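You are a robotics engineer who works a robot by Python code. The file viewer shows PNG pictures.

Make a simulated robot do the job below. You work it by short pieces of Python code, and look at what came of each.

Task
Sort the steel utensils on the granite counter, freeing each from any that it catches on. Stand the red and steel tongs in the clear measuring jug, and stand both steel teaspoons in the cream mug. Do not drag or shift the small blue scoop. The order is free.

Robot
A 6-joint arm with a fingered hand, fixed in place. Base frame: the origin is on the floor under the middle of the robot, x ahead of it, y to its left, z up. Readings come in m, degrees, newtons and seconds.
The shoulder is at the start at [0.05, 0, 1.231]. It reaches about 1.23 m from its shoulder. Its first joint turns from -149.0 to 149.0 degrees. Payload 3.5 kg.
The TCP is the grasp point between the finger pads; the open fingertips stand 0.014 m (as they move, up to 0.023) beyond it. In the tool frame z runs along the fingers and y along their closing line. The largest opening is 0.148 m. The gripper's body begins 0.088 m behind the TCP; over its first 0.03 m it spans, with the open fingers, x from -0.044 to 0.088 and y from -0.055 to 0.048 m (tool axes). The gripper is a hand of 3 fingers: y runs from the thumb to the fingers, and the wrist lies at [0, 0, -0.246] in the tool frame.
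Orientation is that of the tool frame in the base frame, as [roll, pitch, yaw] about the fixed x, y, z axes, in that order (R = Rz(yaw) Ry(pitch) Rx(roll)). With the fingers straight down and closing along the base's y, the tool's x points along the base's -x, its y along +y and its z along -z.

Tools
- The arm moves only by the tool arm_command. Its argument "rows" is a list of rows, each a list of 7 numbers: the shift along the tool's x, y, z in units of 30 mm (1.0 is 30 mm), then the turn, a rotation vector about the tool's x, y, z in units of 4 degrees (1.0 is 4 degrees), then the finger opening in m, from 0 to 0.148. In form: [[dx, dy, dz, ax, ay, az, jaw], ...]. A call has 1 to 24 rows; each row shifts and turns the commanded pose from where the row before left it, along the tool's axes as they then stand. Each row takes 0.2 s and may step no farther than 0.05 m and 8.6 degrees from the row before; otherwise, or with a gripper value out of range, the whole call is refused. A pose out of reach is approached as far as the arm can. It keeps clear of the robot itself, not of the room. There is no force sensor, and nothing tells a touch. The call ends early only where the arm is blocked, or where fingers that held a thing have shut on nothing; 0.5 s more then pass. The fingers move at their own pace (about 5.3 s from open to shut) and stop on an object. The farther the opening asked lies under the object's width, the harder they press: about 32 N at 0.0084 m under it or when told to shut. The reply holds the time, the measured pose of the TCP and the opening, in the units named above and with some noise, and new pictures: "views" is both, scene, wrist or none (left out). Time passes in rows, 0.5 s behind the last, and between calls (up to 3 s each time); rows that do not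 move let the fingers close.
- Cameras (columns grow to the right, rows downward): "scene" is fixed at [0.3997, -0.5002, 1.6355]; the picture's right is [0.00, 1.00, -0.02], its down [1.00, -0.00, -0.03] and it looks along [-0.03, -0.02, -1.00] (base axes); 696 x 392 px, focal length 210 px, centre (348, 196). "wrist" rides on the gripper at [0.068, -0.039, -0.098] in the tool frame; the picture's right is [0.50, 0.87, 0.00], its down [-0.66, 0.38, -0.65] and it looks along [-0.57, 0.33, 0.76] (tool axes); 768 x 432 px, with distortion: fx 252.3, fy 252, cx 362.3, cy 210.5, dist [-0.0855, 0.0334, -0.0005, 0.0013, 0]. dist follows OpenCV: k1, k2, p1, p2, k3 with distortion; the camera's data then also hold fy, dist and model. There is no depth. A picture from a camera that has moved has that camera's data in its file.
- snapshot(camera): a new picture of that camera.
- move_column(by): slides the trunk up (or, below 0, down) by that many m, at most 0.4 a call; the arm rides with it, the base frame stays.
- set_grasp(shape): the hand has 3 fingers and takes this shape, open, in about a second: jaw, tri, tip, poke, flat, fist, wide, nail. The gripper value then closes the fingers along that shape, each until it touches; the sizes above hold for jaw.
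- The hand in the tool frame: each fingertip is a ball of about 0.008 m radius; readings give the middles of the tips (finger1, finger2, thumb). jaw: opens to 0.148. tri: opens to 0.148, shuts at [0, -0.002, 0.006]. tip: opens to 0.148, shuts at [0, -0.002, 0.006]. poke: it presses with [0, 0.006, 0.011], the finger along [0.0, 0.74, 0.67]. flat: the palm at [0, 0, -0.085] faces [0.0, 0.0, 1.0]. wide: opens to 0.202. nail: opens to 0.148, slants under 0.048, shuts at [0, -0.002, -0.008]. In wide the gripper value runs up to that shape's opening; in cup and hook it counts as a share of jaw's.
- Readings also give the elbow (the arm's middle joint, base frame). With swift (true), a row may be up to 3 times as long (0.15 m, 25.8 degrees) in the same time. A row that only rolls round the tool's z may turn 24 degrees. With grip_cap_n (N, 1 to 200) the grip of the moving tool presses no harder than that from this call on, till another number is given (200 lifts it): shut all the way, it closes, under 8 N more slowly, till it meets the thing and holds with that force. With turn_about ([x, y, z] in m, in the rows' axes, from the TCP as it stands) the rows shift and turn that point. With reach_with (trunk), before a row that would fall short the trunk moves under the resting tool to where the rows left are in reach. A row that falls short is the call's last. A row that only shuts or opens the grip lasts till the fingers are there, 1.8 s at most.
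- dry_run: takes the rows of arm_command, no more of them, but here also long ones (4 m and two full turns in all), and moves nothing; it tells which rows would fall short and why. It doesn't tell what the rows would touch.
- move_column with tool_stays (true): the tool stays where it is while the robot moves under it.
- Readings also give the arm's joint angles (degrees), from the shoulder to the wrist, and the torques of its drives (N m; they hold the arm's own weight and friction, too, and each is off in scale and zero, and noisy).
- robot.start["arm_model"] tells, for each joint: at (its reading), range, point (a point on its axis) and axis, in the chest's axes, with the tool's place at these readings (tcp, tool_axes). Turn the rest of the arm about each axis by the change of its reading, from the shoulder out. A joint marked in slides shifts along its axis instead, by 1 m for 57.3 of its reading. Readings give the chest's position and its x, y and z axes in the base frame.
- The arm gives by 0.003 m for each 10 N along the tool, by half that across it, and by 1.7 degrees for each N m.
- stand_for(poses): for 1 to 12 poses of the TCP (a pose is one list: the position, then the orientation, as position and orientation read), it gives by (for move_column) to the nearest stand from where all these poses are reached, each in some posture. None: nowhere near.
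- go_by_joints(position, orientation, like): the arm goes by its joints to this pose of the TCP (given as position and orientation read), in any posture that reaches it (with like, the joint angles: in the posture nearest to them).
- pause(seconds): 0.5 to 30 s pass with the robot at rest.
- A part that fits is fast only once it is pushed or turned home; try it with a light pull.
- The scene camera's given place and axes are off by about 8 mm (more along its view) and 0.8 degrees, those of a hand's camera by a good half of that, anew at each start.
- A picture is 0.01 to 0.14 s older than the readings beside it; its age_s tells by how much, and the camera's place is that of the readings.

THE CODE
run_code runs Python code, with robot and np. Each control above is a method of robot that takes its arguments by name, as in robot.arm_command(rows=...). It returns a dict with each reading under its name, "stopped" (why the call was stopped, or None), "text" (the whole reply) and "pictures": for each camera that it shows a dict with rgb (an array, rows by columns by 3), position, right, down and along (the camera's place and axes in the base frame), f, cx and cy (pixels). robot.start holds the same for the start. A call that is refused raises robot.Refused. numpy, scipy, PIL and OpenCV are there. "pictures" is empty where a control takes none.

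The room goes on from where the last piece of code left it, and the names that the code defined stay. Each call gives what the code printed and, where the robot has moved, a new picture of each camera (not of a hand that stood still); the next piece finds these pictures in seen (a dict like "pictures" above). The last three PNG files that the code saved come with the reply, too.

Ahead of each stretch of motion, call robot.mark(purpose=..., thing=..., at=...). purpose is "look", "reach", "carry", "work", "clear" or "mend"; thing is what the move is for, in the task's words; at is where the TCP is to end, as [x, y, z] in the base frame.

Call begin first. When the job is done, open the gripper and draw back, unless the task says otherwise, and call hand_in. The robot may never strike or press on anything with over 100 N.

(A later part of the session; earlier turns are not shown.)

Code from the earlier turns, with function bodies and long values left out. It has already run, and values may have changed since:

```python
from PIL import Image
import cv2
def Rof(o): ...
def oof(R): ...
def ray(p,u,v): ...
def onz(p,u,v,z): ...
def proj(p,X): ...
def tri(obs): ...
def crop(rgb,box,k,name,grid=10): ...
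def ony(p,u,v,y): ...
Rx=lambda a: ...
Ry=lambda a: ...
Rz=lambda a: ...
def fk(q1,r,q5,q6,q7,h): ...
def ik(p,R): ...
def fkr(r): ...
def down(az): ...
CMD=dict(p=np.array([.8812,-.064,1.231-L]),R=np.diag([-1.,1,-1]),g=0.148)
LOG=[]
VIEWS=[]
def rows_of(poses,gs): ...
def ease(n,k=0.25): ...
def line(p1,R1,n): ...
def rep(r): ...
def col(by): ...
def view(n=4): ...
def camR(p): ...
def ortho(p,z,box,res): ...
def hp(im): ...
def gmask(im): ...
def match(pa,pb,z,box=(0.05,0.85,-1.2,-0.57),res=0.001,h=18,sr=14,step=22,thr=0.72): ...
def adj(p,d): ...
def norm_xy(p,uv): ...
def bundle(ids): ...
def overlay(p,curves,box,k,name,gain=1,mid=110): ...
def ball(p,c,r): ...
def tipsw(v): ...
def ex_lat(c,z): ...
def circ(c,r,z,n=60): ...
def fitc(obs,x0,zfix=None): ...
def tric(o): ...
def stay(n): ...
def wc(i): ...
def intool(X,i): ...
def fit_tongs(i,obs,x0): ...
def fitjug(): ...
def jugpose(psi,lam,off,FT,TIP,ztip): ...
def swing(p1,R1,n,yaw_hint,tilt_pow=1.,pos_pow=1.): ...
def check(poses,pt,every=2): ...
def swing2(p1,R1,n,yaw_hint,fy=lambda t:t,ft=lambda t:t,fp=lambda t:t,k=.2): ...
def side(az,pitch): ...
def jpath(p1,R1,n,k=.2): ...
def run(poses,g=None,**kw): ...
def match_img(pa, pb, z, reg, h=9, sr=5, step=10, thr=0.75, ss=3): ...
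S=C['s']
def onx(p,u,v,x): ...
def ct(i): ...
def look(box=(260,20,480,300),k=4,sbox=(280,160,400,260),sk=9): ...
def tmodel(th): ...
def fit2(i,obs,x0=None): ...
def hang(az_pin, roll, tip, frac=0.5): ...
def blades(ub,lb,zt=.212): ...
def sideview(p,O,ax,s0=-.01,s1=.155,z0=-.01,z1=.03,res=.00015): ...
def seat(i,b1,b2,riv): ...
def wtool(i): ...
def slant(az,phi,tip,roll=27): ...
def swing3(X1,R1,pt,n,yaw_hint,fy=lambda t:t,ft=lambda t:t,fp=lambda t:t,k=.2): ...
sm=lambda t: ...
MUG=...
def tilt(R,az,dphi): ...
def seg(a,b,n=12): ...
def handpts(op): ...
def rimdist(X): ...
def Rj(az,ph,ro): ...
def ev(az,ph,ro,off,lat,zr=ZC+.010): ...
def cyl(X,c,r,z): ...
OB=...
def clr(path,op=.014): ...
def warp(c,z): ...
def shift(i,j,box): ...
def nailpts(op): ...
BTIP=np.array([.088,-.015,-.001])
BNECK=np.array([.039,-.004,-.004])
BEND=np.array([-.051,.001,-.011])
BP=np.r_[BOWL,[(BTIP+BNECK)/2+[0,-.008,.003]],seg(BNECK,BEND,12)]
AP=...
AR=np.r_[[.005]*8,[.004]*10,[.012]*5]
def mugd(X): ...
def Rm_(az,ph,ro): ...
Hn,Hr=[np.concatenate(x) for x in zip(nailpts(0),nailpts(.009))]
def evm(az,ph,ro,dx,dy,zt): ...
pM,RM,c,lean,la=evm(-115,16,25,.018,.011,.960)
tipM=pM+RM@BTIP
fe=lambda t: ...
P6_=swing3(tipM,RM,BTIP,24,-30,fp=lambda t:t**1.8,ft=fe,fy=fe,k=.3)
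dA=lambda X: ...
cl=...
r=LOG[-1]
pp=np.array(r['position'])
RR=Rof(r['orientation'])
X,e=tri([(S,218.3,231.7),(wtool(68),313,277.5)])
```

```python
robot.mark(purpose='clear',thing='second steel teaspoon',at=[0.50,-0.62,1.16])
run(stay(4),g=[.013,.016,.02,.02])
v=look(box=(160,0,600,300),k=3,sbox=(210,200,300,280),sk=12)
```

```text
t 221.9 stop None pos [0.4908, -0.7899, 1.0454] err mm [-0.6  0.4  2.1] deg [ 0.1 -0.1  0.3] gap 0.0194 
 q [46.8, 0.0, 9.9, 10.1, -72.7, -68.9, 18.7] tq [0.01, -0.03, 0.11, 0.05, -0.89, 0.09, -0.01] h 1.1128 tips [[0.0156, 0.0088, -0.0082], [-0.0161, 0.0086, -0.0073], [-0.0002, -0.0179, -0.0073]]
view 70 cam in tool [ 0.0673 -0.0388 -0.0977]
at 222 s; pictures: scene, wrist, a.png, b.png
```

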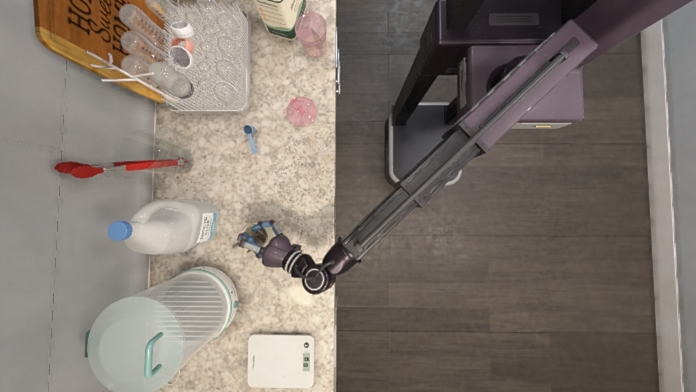

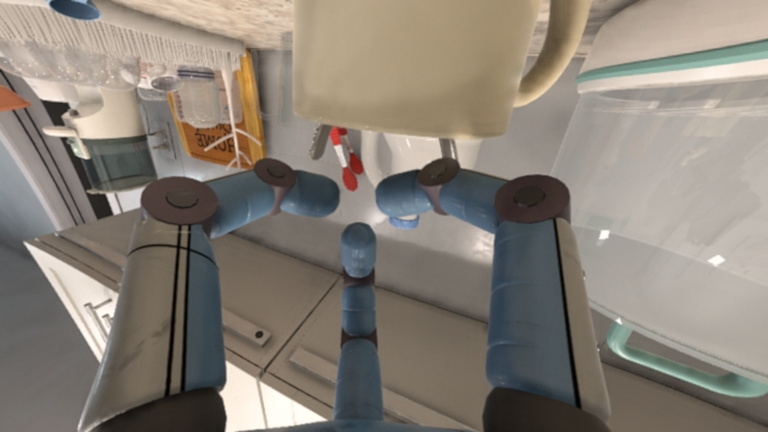

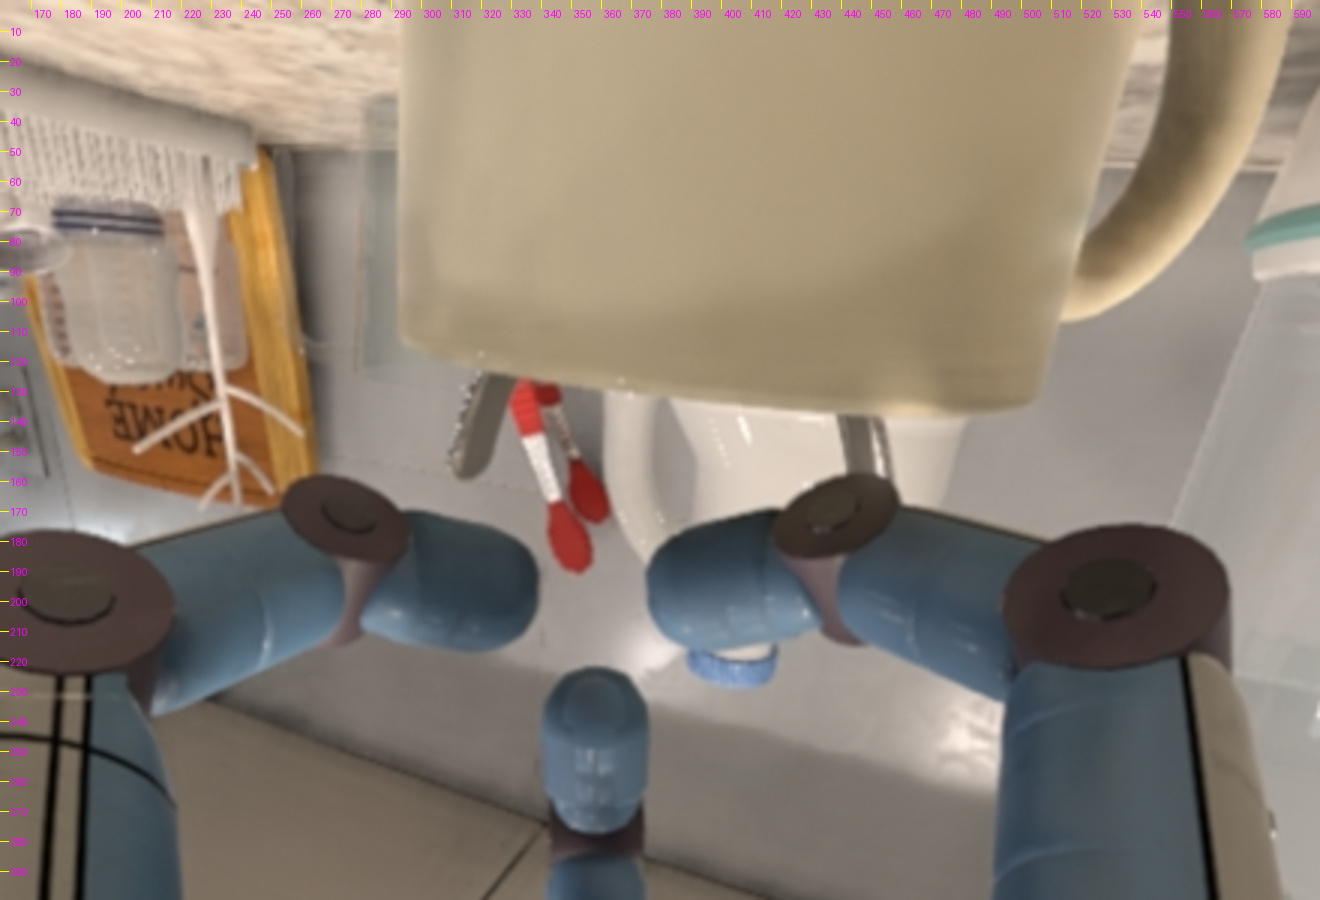

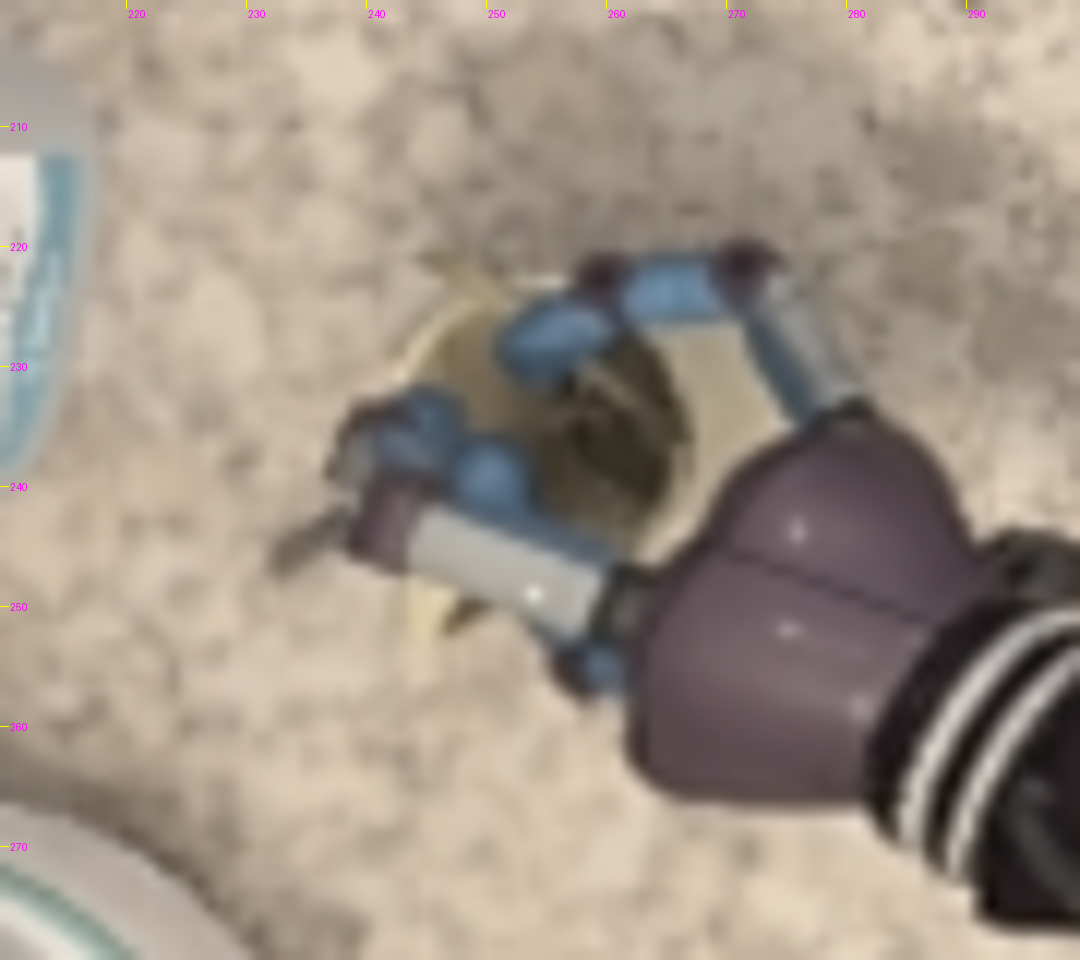

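```python
robot.mark(purpose='clear',thing='second steel teaspoon',at=[0.53,-0.58,1.12])
col(.08)
pE=np.array([.53,-.58,CMD['p'][2]])
P7=line(pE,CMD['R'],16);check(P7,np.zeros(3),8)
run(P7,g=np.clip(np.linspace(.0,.16,16),.02,.148).tolist(),grip_cap_n=200)
v=look(box=(0,0,768,432),k=2,sbox=(30,100,320,290),sk=5)
```

```text
t 223.4 stop None pos [0.4919, -0.7907, 1.1237] err mm [ 0.5 -0.4  0.4] deg [ 0.1 -0.1  0.3] gap 0.0197 
 q [46.8, 0.0, 9.9, 10.1, -72.7, -68.9, 18.7] tq [0.26, -0.03, 0.22, 0.18, -0.93, 0.1, -0.02] h 1.1934 tips [[0.0156, 0.0088, -0.0082], [-0.0161, 0.0086, -0.0073], [-0.0002, -0.0179, -0.0073]]
max step 0.017814531549418405 9.717244336619205e-15
[ 0.511 -0.685  1.123] [ 0.511 -0.685  1.123] [ 40.04   0.73 -73.46 -75.55  20.76   1.19]
[ 0.53  -0.58   1.123] [ 0.53  -0.58   1.123] [ 32.26   0.69 -73.88 -83.02  22.99   1.19]
every row is in reach
fingertips at the last pose, as now bent (base frame): [[0.547, -0.576, 1.118], [0.532, -0.577, 1.145], [0.519, -0.563, 1.12]]
t 227.2 stop None pos [0.5297, -0.5792, 1.1255] err mm [-0.3  0.8  2.2] deg [ 0.1 -0.1  0.3] gap 0.1366 
 q [32.2, 0.0, 6.9, 7.1, -73.8, -82.9, 23.0] tq [0.45, -0.01, -0.15, 0.12, -0.92, 0.1, -0.02] h 1.1933 tips [[0.0705, 0.0405, 0.006], [-0.0707, 0.0402, 0.0059], [-0.0004, -0.0782, 0.0063]]
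view 71 cam in tool [ 0.0662 -0.0399 -0.098 ]
at 227 s; pictures: scene, wrist, a.png, b.png
```

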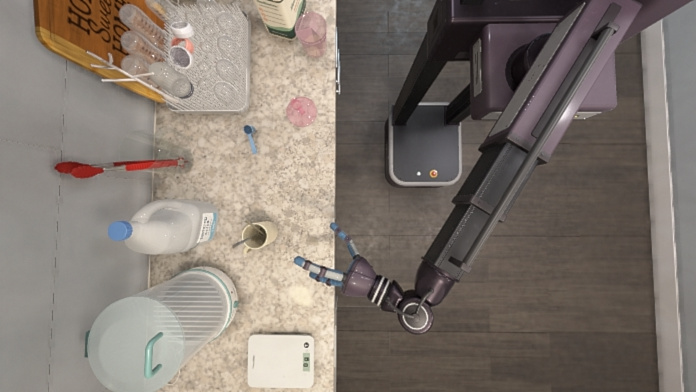

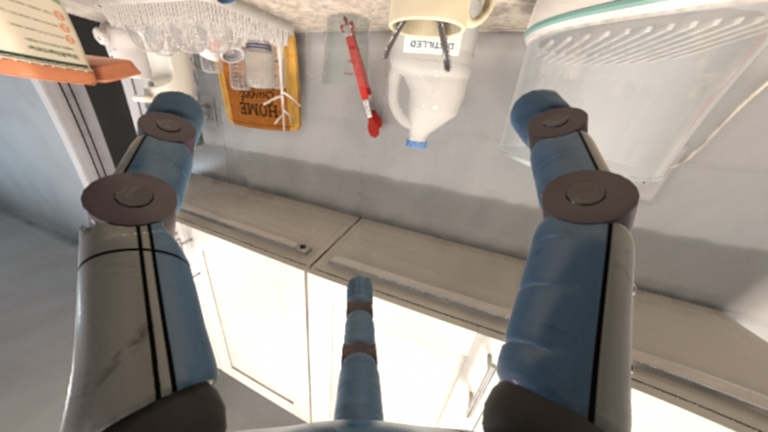

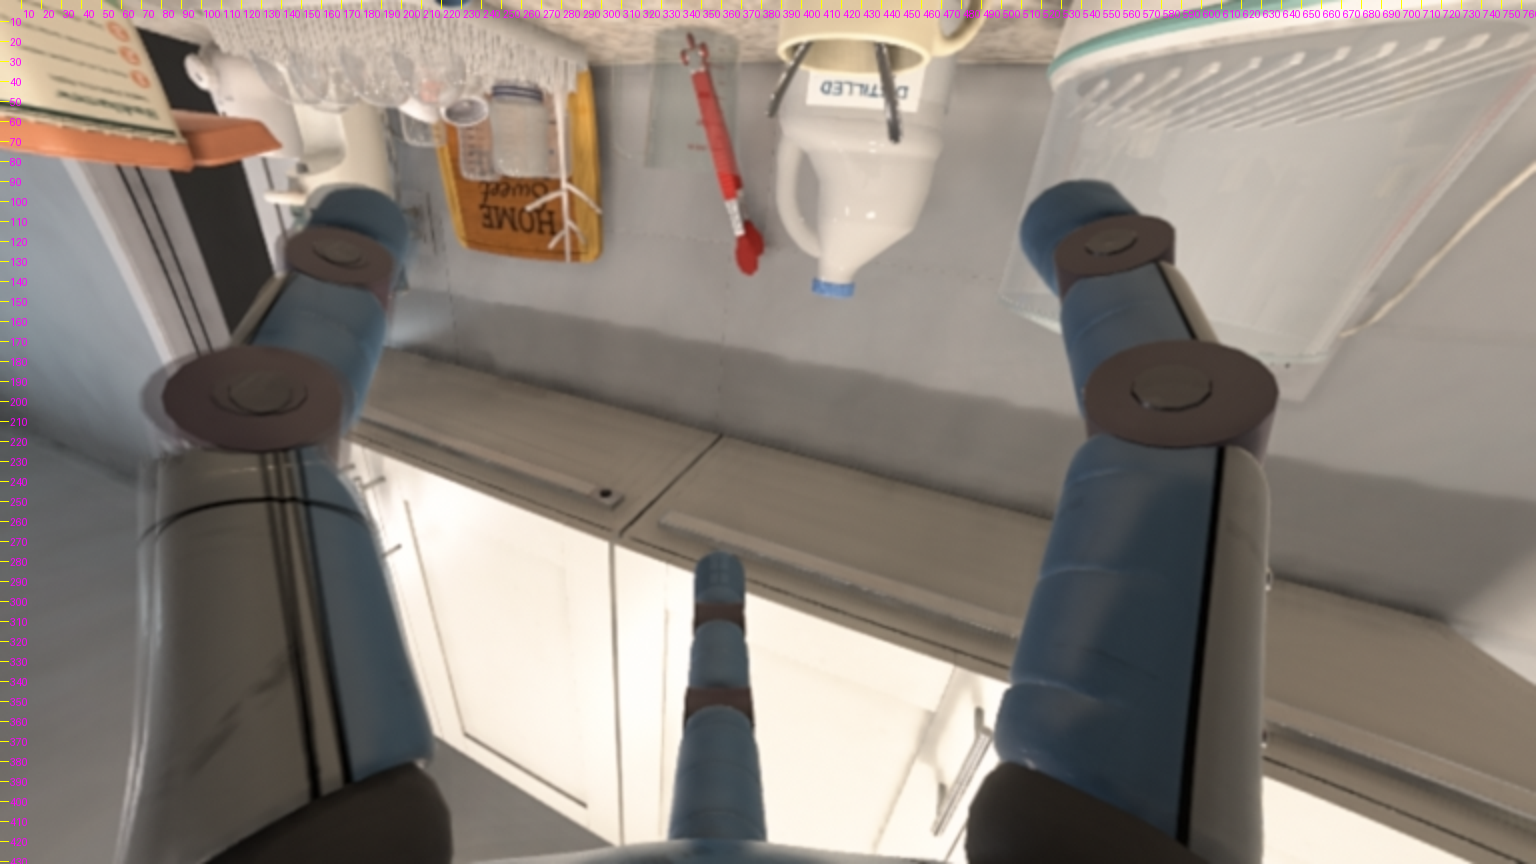

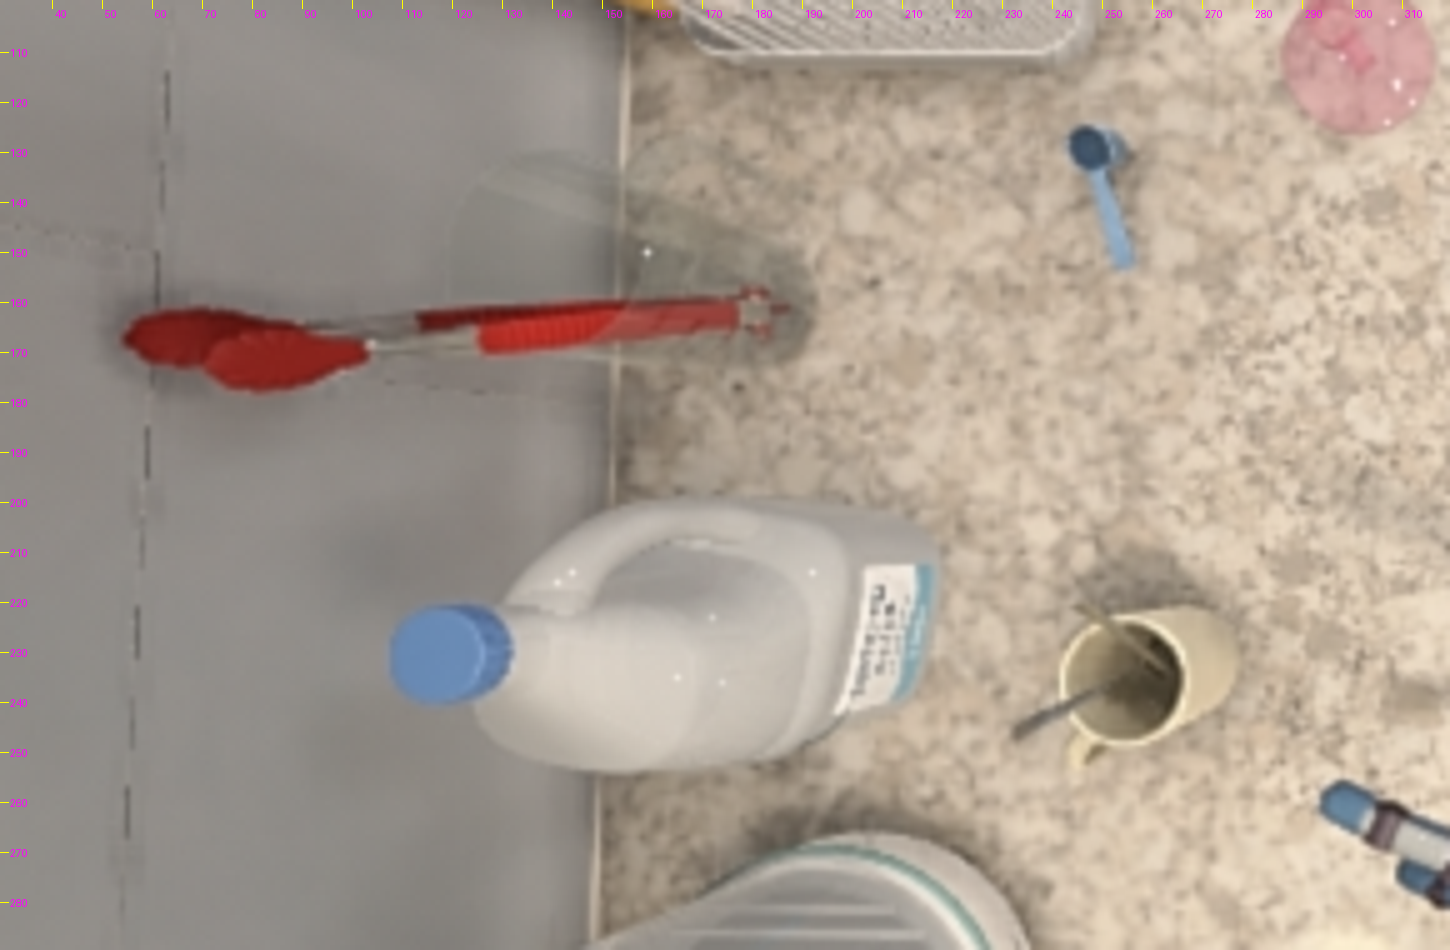

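```python
v=view()
s0=robot.start['pictures']['scene']['rgb'].astype(float);s1=v['scene']
im=np.concatenate([s0[:,30:350],s1[:,30:350]],1)
Image.fromarray(np.clip(im,0,255).astype(np.uint8)).resize((1600,980),Image.BICUBIC).save('a.png')
for nm,(x0,y0,x1,y1) in dict(scoop=(240,122,260,146),mug=(262,218,280,250),bottle=(105,205,215,252),lid=(283,95,320,128),rack=(85,20,245,108)).items():
    f=lambda I:cv2.resize(I.astype(np.float32),None,fx=5,fy=5,interpolation=cv2.INTER_CUBIC)
    m=cv2.matchTemplate(f(s1[y0-4:y1+4,x0-4:x1+4]),f(s0[y0:y1,x0:x1]),cv2.TM_CCOEFF_NORMED);print(nm,np.array(cv2.minMaxLoc(m)[3])/5-4,round(float(m.max()),2))
cE=wtool(72)
print('B top',tri([(S,244.5,220.7),(cE,385.5,57),(wtool(70),314,158)]))
print('A top',tri([(S,232,246.5),(cE,447.5,70)]))
crop(v['rgb'],(300,0,520,150),6,'b.png',0).rotate(180).save('b.png')
```

```text
view 72 cam in tool [ 0.0662 -0.0399 -0.0979]
scoop [0. 0.] 1.0
mug [-0.4  0. ] 0.97
bottle [0. 0.] 1.0
lid [0. 0.] 0.99
rack [0. 0.] 1.0
B top (array([ 0.4583, -0.806 ,  1.0329]), [array([ 0.1, -0.1]), array([-0.6, -0.1]), array([1.9, 0.4])])
A top (array([ 0.5312, -0.8369,  1.04  ]), [array([ 0. , -0.1]), array([0.3, 0.1])])
at 227 s; pictures: a.png, b.png
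```

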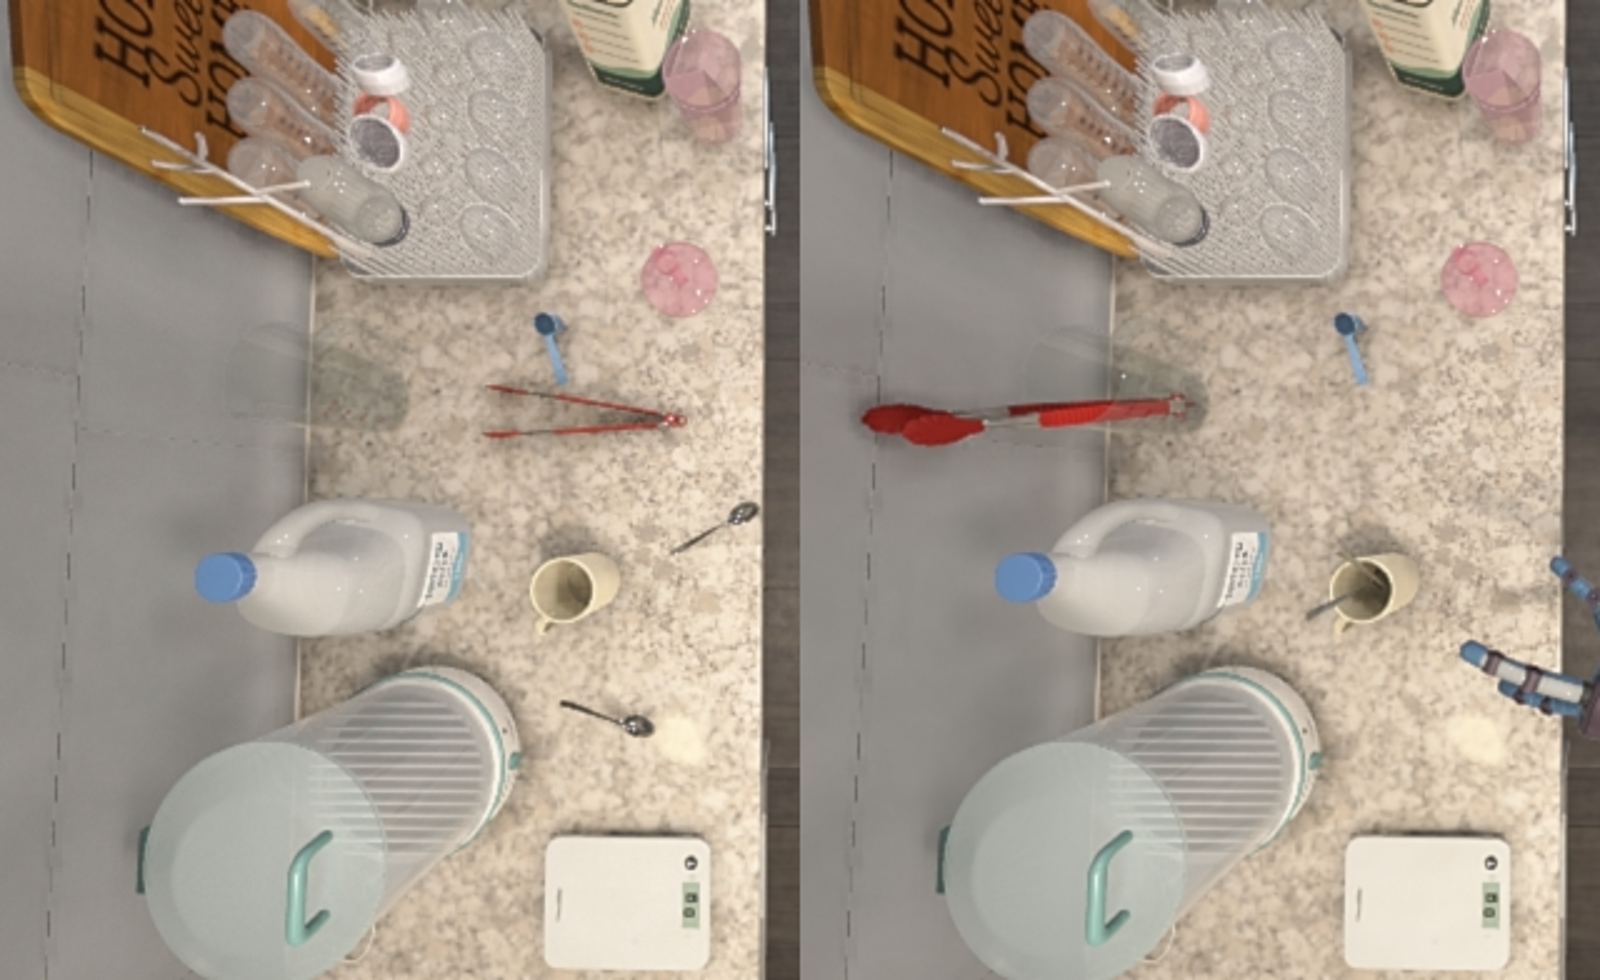

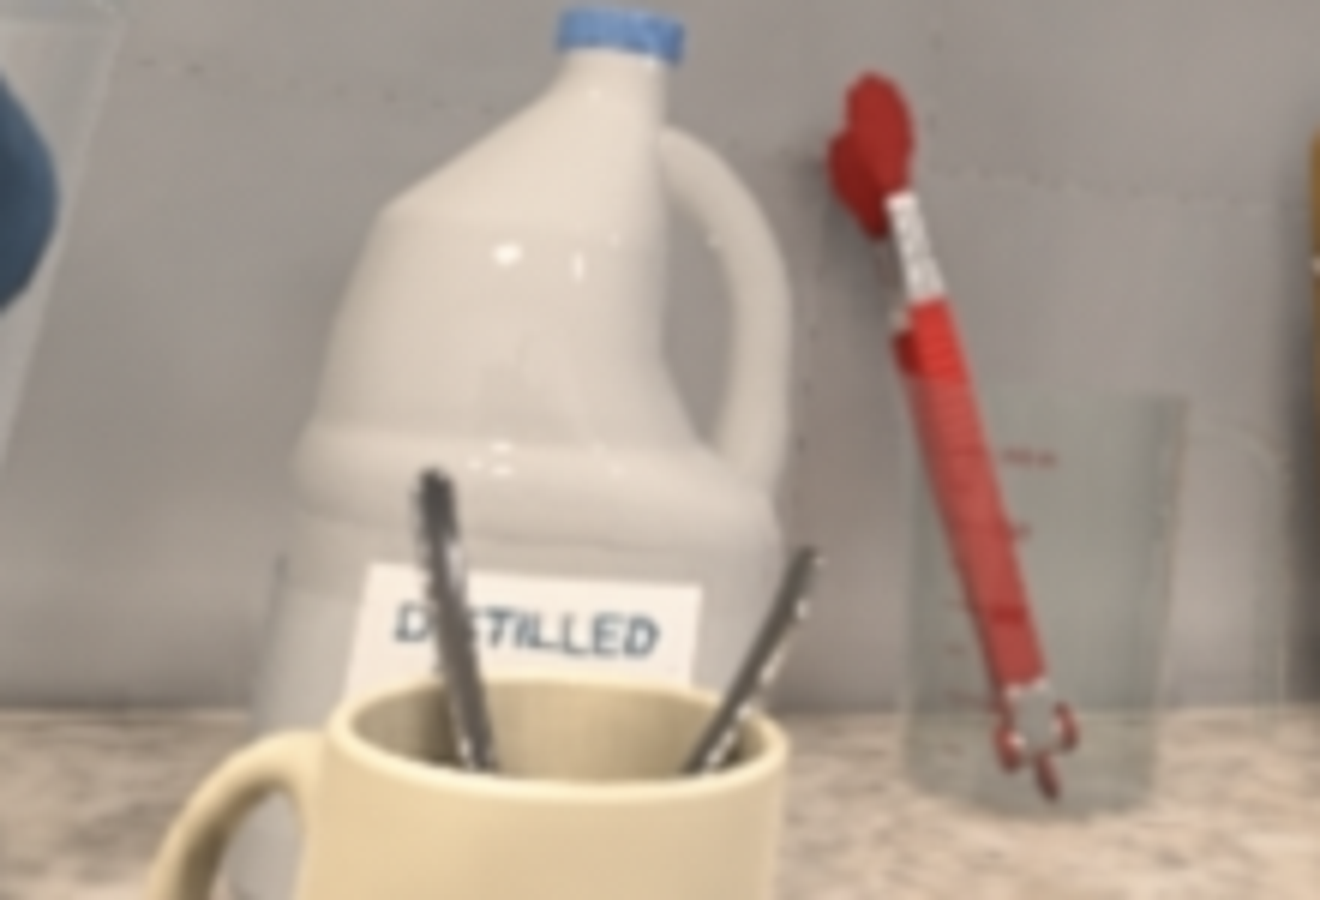

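Request:
hand_in()

```text
Handed in.
```

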